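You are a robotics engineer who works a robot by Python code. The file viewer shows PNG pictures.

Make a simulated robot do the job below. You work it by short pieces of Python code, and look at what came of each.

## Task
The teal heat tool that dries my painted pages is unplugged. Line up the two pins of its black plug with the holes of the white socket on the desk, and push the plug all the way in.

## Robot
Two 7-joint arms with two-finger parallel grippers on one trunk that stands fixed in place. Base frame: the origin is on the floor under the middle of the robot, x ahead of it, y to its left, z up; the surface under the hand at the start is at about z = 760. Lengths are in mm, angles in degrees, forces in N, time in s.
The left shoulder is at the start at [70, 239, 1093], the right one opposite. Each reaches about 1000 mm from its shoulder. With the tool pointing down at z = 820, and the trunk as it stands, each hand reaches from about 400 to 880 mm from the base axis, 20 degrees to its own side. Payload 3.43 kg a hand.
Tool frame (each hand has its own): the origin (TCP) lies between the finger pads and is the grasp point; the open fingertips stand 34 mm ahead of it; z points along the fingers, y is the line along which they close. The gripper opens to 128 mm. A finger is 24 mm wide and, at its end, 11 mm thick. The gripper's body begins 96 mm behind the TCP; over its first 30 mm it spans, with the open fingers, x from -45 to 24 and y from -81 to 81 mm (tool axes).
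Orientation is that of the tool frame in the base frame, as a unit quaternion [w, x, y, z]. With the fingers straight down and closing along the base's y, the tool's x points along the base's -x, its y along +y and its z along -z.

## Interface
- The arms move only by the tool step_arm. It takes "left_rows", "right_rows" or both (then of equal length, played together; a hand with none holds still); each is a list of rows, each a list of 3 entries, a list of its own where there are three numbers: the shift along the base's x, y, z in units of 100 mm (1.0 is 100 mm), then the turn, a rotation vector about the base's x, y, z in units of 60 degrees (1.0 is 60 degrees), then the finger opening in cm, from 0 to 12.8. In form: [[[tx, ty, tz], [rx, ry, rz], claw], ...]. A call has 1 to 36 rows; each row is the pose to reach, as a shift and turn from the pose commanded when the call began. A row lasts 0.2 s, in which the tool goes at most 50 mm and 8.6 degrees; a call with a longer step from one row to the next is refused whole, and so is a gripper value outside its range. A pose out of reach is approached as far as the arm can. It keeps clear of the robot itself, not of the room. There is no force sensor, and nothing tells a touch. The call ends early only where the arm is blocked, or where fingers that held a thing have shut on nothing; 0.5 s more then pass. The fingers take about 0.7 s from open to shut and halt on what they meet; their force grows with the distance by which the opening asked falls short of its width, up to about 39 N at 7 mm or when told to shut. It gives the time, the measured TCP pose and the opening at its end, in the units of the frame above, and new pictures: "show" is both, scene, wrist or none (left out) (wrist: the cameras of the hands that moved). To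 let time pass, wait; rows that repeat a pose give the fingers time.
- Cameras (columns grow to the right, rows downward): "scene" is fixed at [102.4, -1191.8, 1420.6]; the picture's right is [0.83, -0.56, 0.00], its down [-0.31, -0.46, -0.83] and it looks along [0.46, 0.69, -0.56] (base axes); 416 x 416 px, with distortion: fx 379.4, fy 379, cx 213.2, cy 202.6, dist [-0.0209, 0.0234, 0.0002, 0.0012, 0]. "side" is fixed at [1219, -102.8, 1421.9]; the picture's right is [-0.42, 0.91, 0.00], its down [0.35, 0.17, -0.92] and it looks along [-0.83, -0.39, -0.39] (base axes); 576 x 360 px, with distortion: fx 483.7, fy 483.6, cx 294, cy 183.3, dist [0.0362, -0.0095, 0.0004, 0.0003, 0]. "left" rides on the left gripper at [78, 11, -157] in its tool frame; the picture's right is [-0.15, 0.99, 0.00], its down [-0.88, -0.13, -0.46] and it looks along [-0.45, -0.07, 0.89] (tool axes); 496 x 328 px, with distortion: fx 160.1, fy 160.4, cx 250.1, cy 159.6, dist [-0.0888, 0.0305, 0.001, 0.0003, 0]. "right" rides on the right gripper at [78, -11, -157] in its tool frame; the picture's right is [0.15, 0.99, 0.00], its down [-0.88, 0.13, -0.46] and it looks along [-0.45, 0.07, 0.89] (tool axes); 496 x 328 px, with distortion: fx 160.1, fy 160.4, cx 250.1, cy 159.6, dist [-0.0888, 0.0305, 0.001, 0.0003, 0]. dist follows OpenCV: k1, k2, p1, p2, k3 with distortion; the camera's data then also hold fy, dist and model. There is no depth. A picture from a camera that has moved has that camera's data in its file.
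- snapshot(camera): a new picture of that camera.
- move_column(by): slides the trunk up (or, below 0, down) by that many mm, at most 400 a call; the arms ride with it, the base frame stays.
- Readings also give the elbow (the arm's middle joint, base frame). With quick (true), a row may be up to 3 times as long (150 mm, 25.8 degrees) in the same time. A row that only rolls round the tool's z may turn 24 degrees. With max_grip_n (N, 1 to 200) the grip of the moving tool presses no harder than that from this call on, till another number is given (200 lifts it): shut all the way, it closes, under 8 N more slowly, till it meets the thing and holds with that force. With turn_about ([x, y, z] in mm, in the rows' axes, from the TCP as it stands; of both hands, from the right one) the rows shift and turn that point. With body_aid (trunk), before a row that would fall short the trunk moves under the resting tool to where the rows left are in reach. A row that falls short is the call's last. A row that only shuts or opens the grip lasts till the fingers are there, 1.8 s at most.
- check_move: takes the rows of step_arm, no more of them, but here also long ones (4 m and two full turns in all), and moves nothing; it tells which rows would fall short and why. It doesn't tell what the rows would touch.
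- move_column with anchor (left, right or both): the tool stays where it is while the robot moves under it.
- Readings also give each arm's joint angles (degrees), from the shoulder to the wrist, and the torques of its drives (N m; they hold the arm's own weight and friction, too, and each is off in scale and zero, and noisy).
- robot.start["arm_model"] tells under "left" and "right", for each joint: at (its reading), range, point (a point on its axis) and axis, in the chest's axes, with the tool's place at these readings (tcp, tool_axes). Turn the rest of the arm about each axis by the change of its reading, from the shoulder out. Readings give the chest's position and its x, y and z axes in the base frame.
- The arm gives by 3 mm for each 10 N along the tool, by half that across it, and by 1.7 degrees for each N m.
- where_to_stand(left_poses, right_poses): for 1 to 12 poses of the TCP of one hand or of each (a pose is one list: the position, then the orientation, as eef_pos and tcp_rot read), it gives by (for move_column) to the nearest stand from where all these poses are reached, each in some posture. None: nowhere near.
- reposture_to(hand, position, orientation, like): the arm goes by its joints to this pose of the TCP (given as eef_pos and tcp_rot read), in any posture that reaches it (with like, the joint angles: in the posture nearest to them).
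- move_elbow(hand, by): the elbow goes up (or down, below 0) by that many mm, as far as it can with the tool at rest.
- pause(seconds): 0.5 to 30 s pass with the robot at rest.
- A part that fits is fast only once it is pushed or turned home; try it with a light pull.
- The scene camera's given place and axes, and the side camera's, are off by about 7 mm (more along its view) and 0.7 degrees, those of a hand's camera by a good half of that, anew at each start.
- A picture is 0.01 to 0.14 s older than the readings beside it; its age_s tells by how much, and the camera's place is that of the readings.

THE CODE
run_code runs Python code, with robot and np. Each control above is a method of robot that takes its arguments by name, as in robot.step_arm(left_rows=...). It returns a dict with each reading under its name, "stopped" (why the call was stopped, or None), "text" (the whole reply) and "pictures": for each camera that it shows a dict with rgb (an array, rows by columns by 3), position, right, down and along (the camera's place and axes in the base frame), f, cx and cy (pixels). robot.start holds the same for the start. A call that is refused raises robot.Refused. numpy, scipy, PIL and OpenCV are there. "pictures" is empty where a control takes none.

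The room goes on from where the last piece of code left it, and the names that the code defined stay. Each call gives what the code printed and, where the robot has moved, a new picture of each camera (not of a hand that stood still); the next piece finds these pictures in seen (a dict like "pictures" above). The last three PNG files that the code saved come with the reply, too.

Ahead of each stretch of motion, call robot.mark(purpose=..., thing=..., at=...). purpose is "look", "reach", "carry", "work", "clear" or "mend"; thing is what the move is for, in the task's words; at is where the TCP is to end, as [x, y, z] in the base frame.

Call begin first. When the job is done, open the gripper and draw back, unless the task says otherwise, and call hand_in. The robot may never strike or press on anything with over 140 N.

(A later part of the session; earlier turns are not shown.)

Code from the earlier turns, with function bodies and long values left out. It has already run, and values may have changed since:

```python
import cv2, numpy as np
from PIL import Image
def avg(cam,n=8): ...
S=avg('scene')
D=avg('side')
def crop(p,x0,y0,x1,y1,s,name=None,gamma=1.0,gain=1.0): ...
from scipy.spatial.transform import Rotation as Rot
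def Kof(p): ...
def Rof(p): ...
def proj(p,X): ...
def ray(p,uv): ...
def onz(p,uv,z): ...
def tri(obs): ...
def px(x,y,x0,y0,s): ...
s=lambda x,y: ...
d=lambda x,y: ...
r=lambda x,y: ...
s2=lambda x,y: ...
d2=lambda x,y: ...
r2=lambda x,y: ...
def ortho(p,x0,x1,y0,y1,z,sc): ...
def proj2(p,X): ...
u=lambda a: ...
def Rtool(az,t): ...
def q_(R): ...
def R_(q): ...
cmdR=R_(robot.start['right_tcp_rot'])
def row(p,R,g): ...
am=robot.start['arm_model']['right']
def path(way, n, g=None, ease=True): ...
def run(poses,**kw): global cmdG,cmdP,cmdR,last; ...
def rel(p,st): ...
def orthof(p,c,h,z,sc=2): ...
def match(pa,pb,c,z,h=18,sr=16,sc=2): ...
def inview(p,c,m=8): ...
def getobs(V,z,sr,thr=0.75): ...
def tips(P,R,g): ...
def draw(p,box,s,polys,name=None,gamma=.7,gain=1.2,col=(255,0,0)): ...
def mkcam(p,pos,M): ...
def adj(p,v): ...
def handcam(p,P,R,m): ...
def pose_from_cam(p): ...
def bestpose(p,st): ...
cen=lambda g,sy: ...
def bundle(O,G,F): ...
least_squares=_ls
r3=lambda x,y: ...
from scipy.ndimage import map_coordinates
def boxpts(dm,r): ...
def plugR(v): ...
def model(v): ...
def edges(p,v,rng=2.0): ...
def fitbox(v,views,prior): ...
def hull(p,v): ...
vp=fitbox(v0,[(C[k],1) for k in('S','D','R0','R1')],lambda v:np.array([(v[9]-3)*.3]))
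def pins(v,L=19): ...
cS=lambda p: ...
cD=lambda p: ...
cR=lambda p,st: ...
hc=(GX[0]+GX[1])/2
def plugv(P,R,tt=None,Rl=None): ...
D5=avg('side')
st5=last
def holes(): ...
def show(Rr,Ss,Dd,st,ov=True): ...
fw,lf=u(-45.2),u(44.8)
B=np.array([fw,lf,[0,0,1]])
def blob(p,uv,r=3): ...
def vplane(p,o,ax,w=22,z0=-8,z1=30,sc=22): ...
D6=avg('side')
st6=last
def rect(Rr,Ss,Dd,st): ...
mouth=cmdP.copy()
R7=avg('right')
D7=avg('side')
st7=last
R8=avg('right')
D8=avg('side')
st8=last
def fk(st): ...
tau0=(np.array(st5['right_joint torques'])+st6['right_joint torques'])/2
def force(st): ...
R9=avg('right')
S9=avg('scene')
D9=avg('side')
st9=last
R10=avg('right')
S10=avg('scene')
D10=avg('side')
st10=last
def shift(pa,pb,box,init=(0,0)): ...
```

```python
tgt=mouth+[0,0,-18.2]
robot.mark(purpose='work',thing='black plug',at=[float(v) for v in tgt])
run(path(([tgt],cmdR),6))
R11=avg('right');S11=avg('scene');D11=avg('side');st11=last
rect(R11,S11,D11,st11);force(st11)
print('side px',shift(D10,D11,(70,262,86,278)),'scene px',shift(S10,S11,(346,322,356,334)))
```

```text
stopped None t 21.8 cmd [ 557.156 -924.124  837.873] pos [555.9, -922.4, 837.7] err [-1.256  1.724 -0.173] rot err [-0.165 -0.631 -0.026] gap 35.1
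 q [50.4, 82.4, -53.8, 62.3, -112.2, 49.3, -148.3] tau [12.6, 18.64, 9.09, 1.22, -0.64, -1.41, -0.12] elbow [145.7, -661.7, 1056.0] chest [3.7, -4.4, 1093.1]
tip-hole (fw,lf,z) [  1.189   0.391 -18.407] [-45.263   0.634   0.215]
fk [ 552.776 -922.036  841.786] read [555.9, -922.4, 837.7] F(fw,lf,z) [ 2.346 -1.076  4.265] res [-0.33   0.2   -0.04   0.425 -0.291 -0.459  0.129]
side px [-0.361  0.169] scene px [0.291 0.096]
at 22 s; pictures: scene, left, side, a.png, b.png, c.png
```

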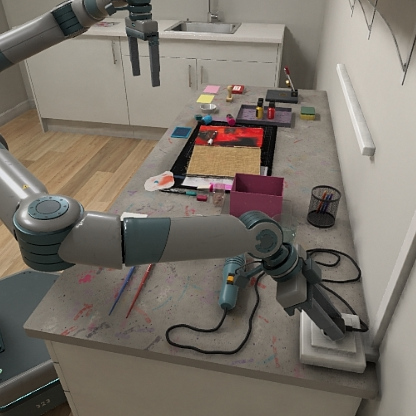

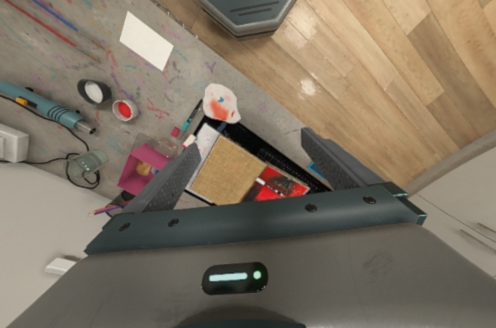

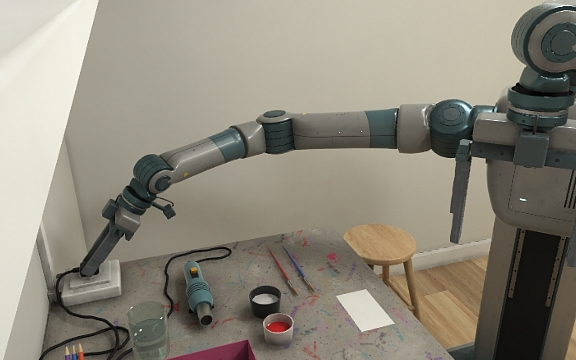

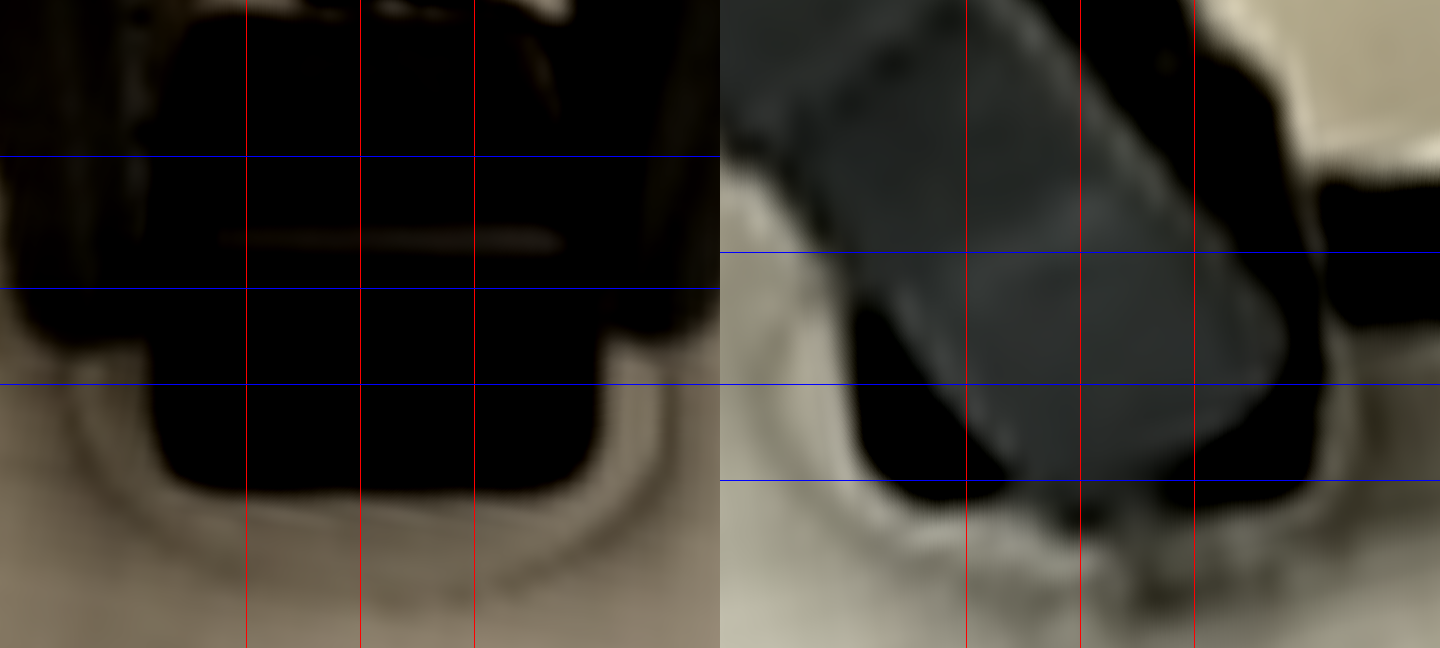

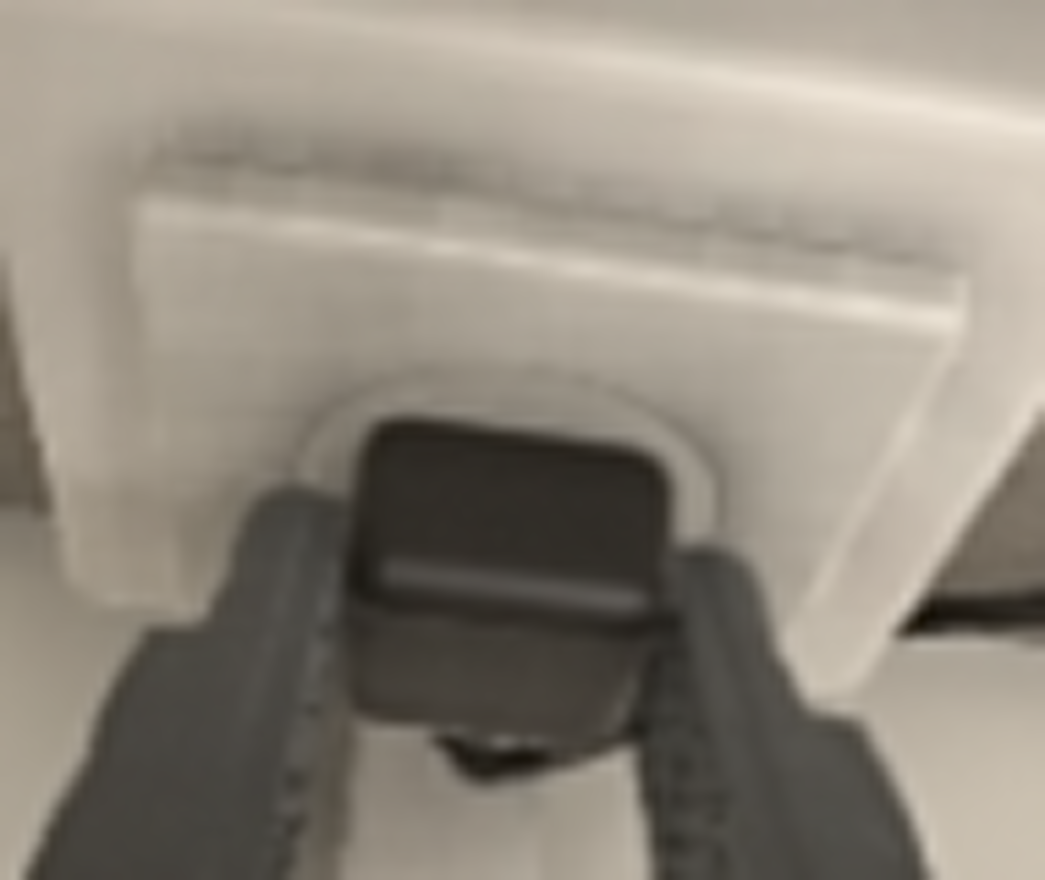

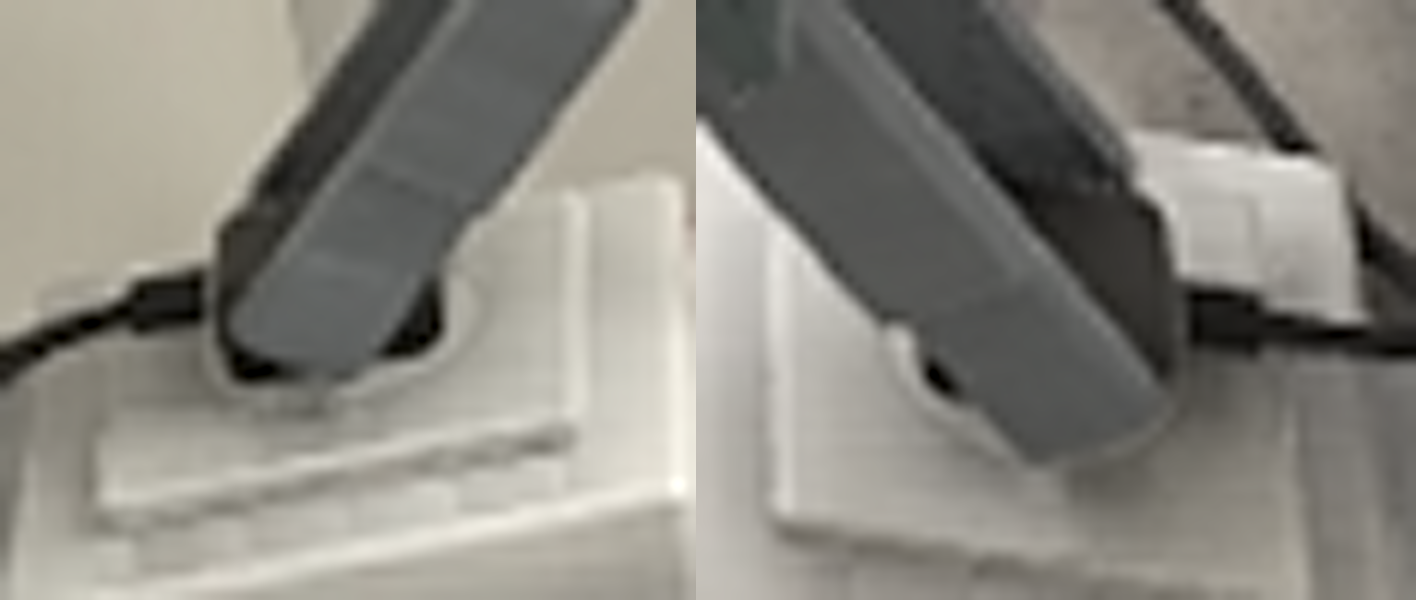

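```python
def cross(pr,z):
    m=(pr[:8].mean()+pr[-8:].mean())/2;i=np.argmax(pr>m);return z[i-1]+(z[i]-z[i-1])*(m-pr[i-1])/(pr[i]-pr[i-1])
for n,Dd,zz in (('hover',D5,27),('mouth',D6,20),('7',D7,12),('8',D8,5),('9',D9,0),('10',D10,0),('11',D11,0)):
    im,a,z,f=vplane(cD(Dd),hc+15*lf,fw,22,zz-5,zz+4,12)
    print(n,[round(cross(f[:,(a>l)&(a<h)].mean(1),z),2) for l,h in((-14,-10),(8,14))])
print('wrist plate',shift(R10,R11,(215,102,296,122)),'plug edge',shift(R10,R11,(236,127,268,136)))
```

```text
hover [np.float64(27.57), np.float64(27.66)]
mouth [np.float64(21.76), np.float64(21.44)]
7 [np.float64(13.87), np.float64(14.01)]
8 [np.float64(5.72), np.float64(5.54)]
9 [np.float64(1.07), np.float64(1.38)]
10 [np.float64(1.04), np.float64(1.26)]
11 [np.float64(1.42), np.float64(1.3)]
wrist plate [ 0.52  -0.914] plug edge [-0.05   0.018]
at 22 s; pictures: none, as the robot has not moved
```

```python
neu=mouth+[0,0,-21.0];zt=cmdR.apply([0,0,1]);end=neu-150*zt+[0,0,30]
robot.mark(purpose='clear',thing='black plug',at=[float(v) for v in end])
run([(neu,cmdR,0.0),(neu,cmdR,5.5)])
run(path(([neu-70*zt,end],cmdR),9,g=8.0))
R12=avg('right');S12=avg('scene');D12=avg('side');st12=last
im,a,z,f=vplane(cD(D12),hc+15*lf,fw,22,-5,4,12)
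print([round(cross(f[:,(a>l)&(a<h)].mean(1),z),2) for l,h in((-14,-10),(8,14))])
vs=np.r_[hc+[0,0,11.2],-45.2,0,0,vp[6:]]
cams=[cR(R12,st12),cD(D12),cS(S12)]
ims=[]
for c in cams:
    x,y=np.round(proj2(c,vs[:3])[0]).astype(int);bx=(x-20,y-20,x+20,y+20)
    ims.append(np.vstack([draw(c,bx,11,[],None,.8,1.2),draw(c,bx,11,[hull(c,vs)],None,.8,1.2)]))
Image.fromarray(np.hstack(ims)).save('a.png')
Image.fromarray(np.vstack([crop(S,100,170,400,390,2.6),crop(S12,100,170,400,390,2.6)])).save('b.png')
Image.fromarray(np.vstack([crop(D,30,210,420,360,3),crop(D12,30,210,420,360,3)])).save('c.png')
vv=fitbox(vs,[(cams[1],1),(cams[2],1)],lambda v:np.r_[(v[6:]-vp[6:])*3,v[3]-vs[3],v[5]]);print(B@(vv[:3]-vs[:3]))
```

```text
stopped None t 22.6 cmd [ 557.156 -924.124  835.073] pos [555.1, -923.0, 836.3] err [-2.056  1.124  1.227] rot err [ 0.171 -0.103  0.019] gap 54.9
 q [50.8, 81.9, -53.7, 61.5, -111.9, 50.1, -149.2] tau [9.79, 17.46, 6.61, 2.03, -0.16, -0.85, -0.02] elbow [150.6, -660.1, 1055.1] chest [3.8, -4.3, 1093.4]
stopped None t 24.9 cmd [ 490.927 -857.431  981.974] pos [488.7, -856.2, 981.9] err [-2.227  1.231 -0.074] rot err [-0.107 -0.028 -0.227] gap 79.9
 q [57.8, 97.5, -51.2, 87.7, -110.9, 66.0, -139.0] tau [5.36, 13.81, 8.42, 1.28, -0.31, -0.61, -0.03] elbow [57.8, -669.9, 1125.5] chest [3.2, -4.0, 1092.7]
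[np.float64(1.04), np.float64(1.22)]
[ 565.691 -933.811  811.164  -45.177    2.735    0.034   38.367   34.325   22.669    4.796] rms 0.19109818416453112 [84, 96]
[ 0.187 -0.097  0.722]
at 25 s; pictures: scene, right, side, a.png, b.png, c.png
```

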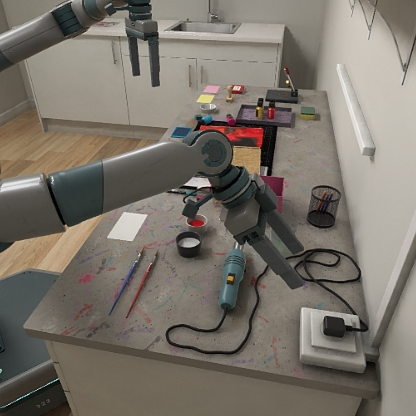

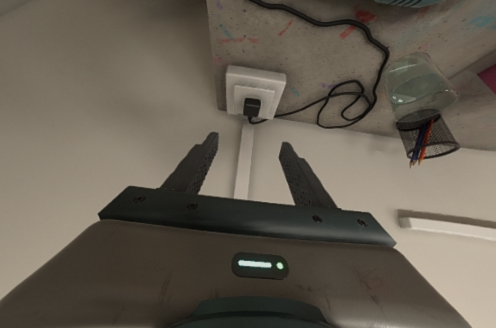

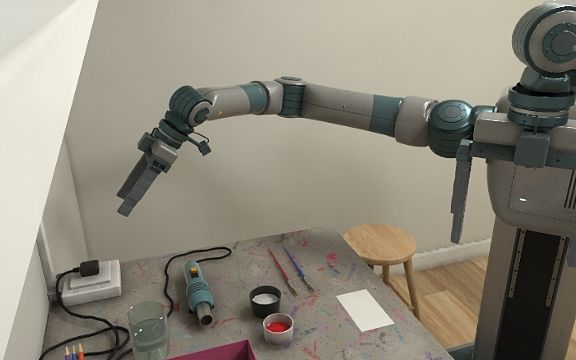

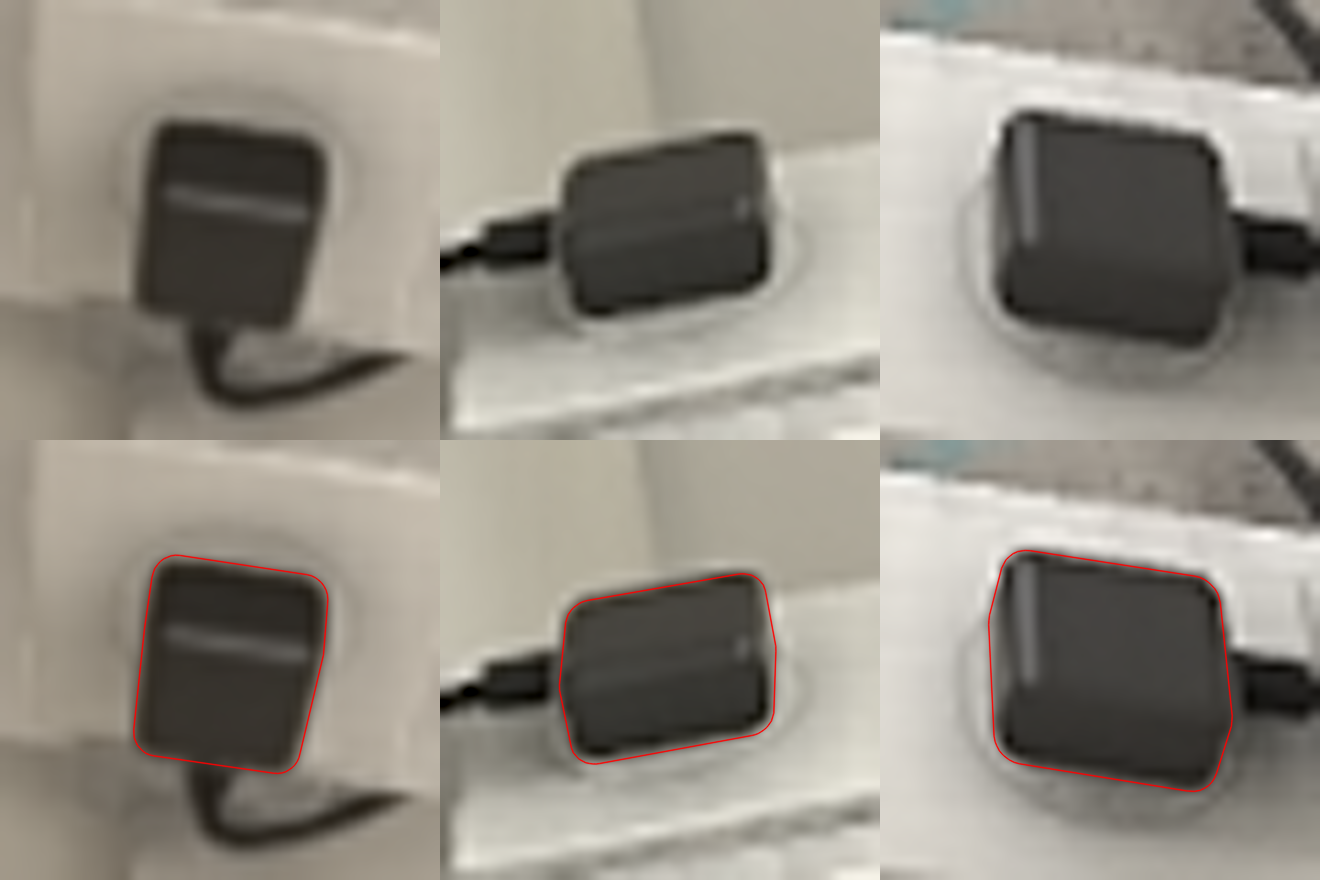

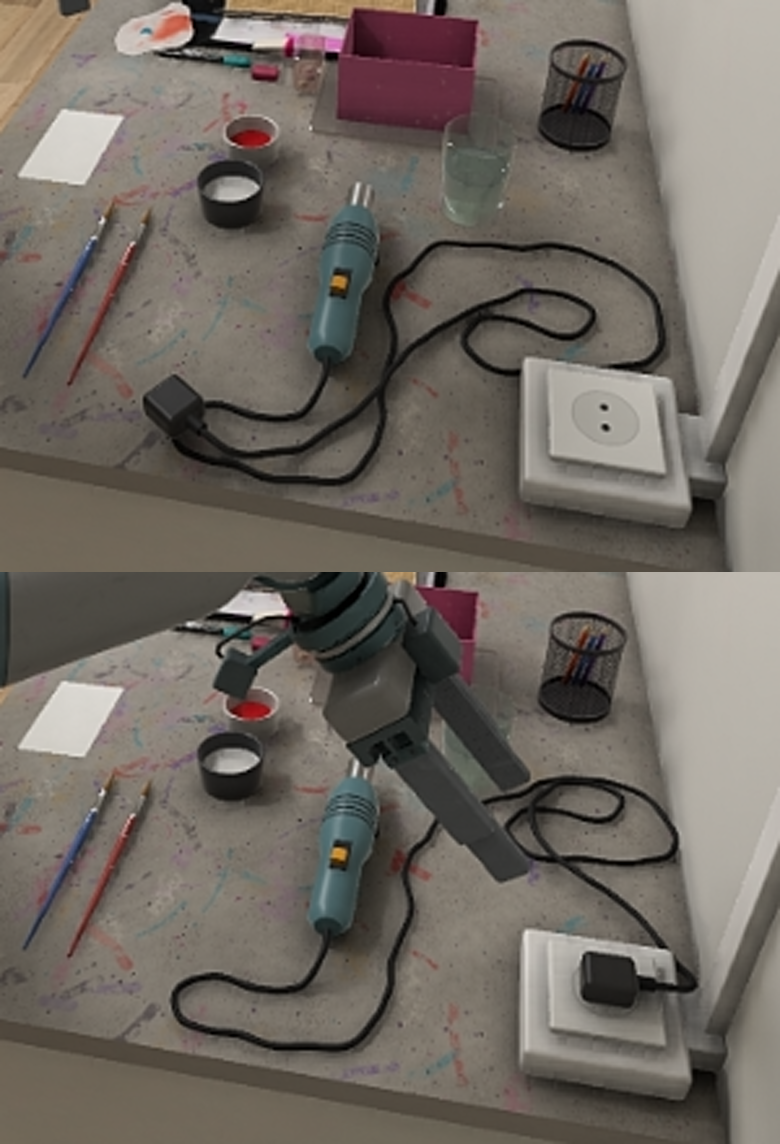

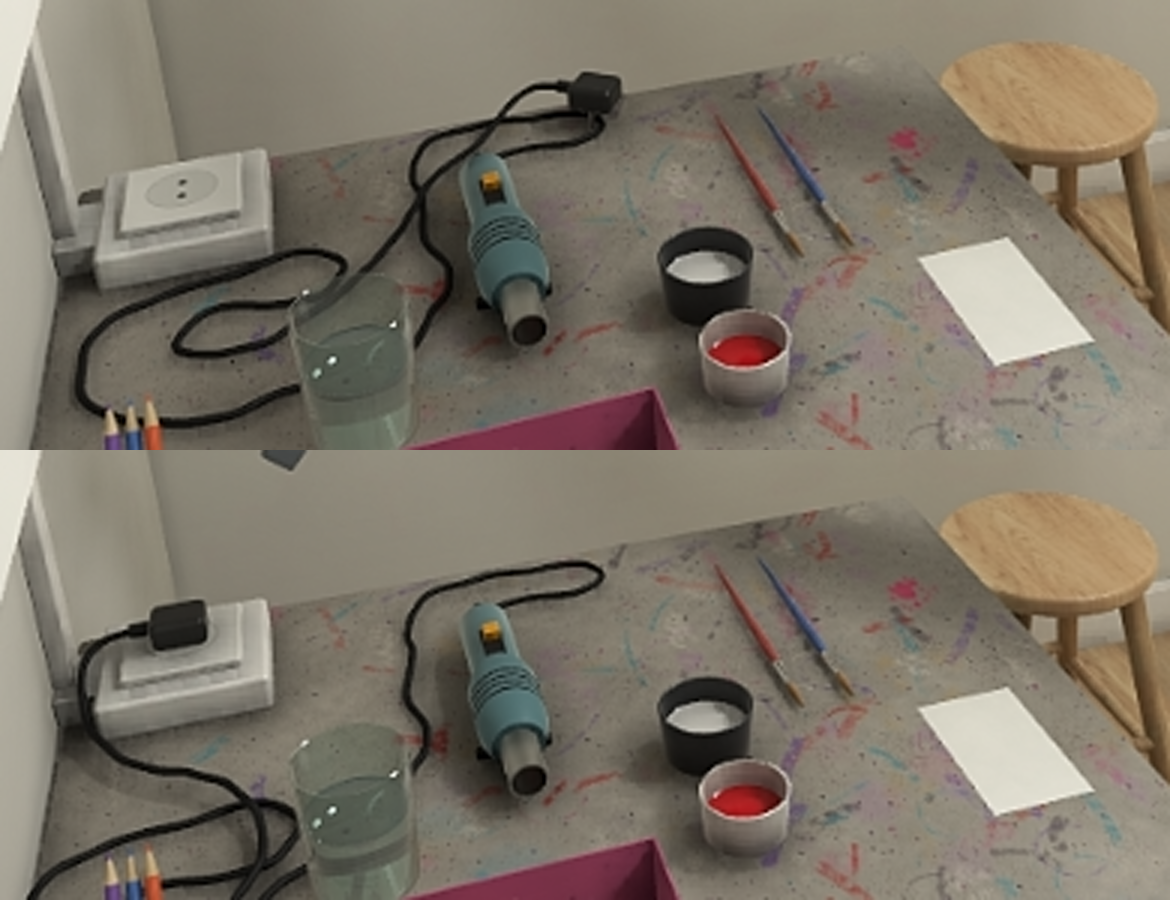

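Request:
hand_in()

```text
Handed in.
```

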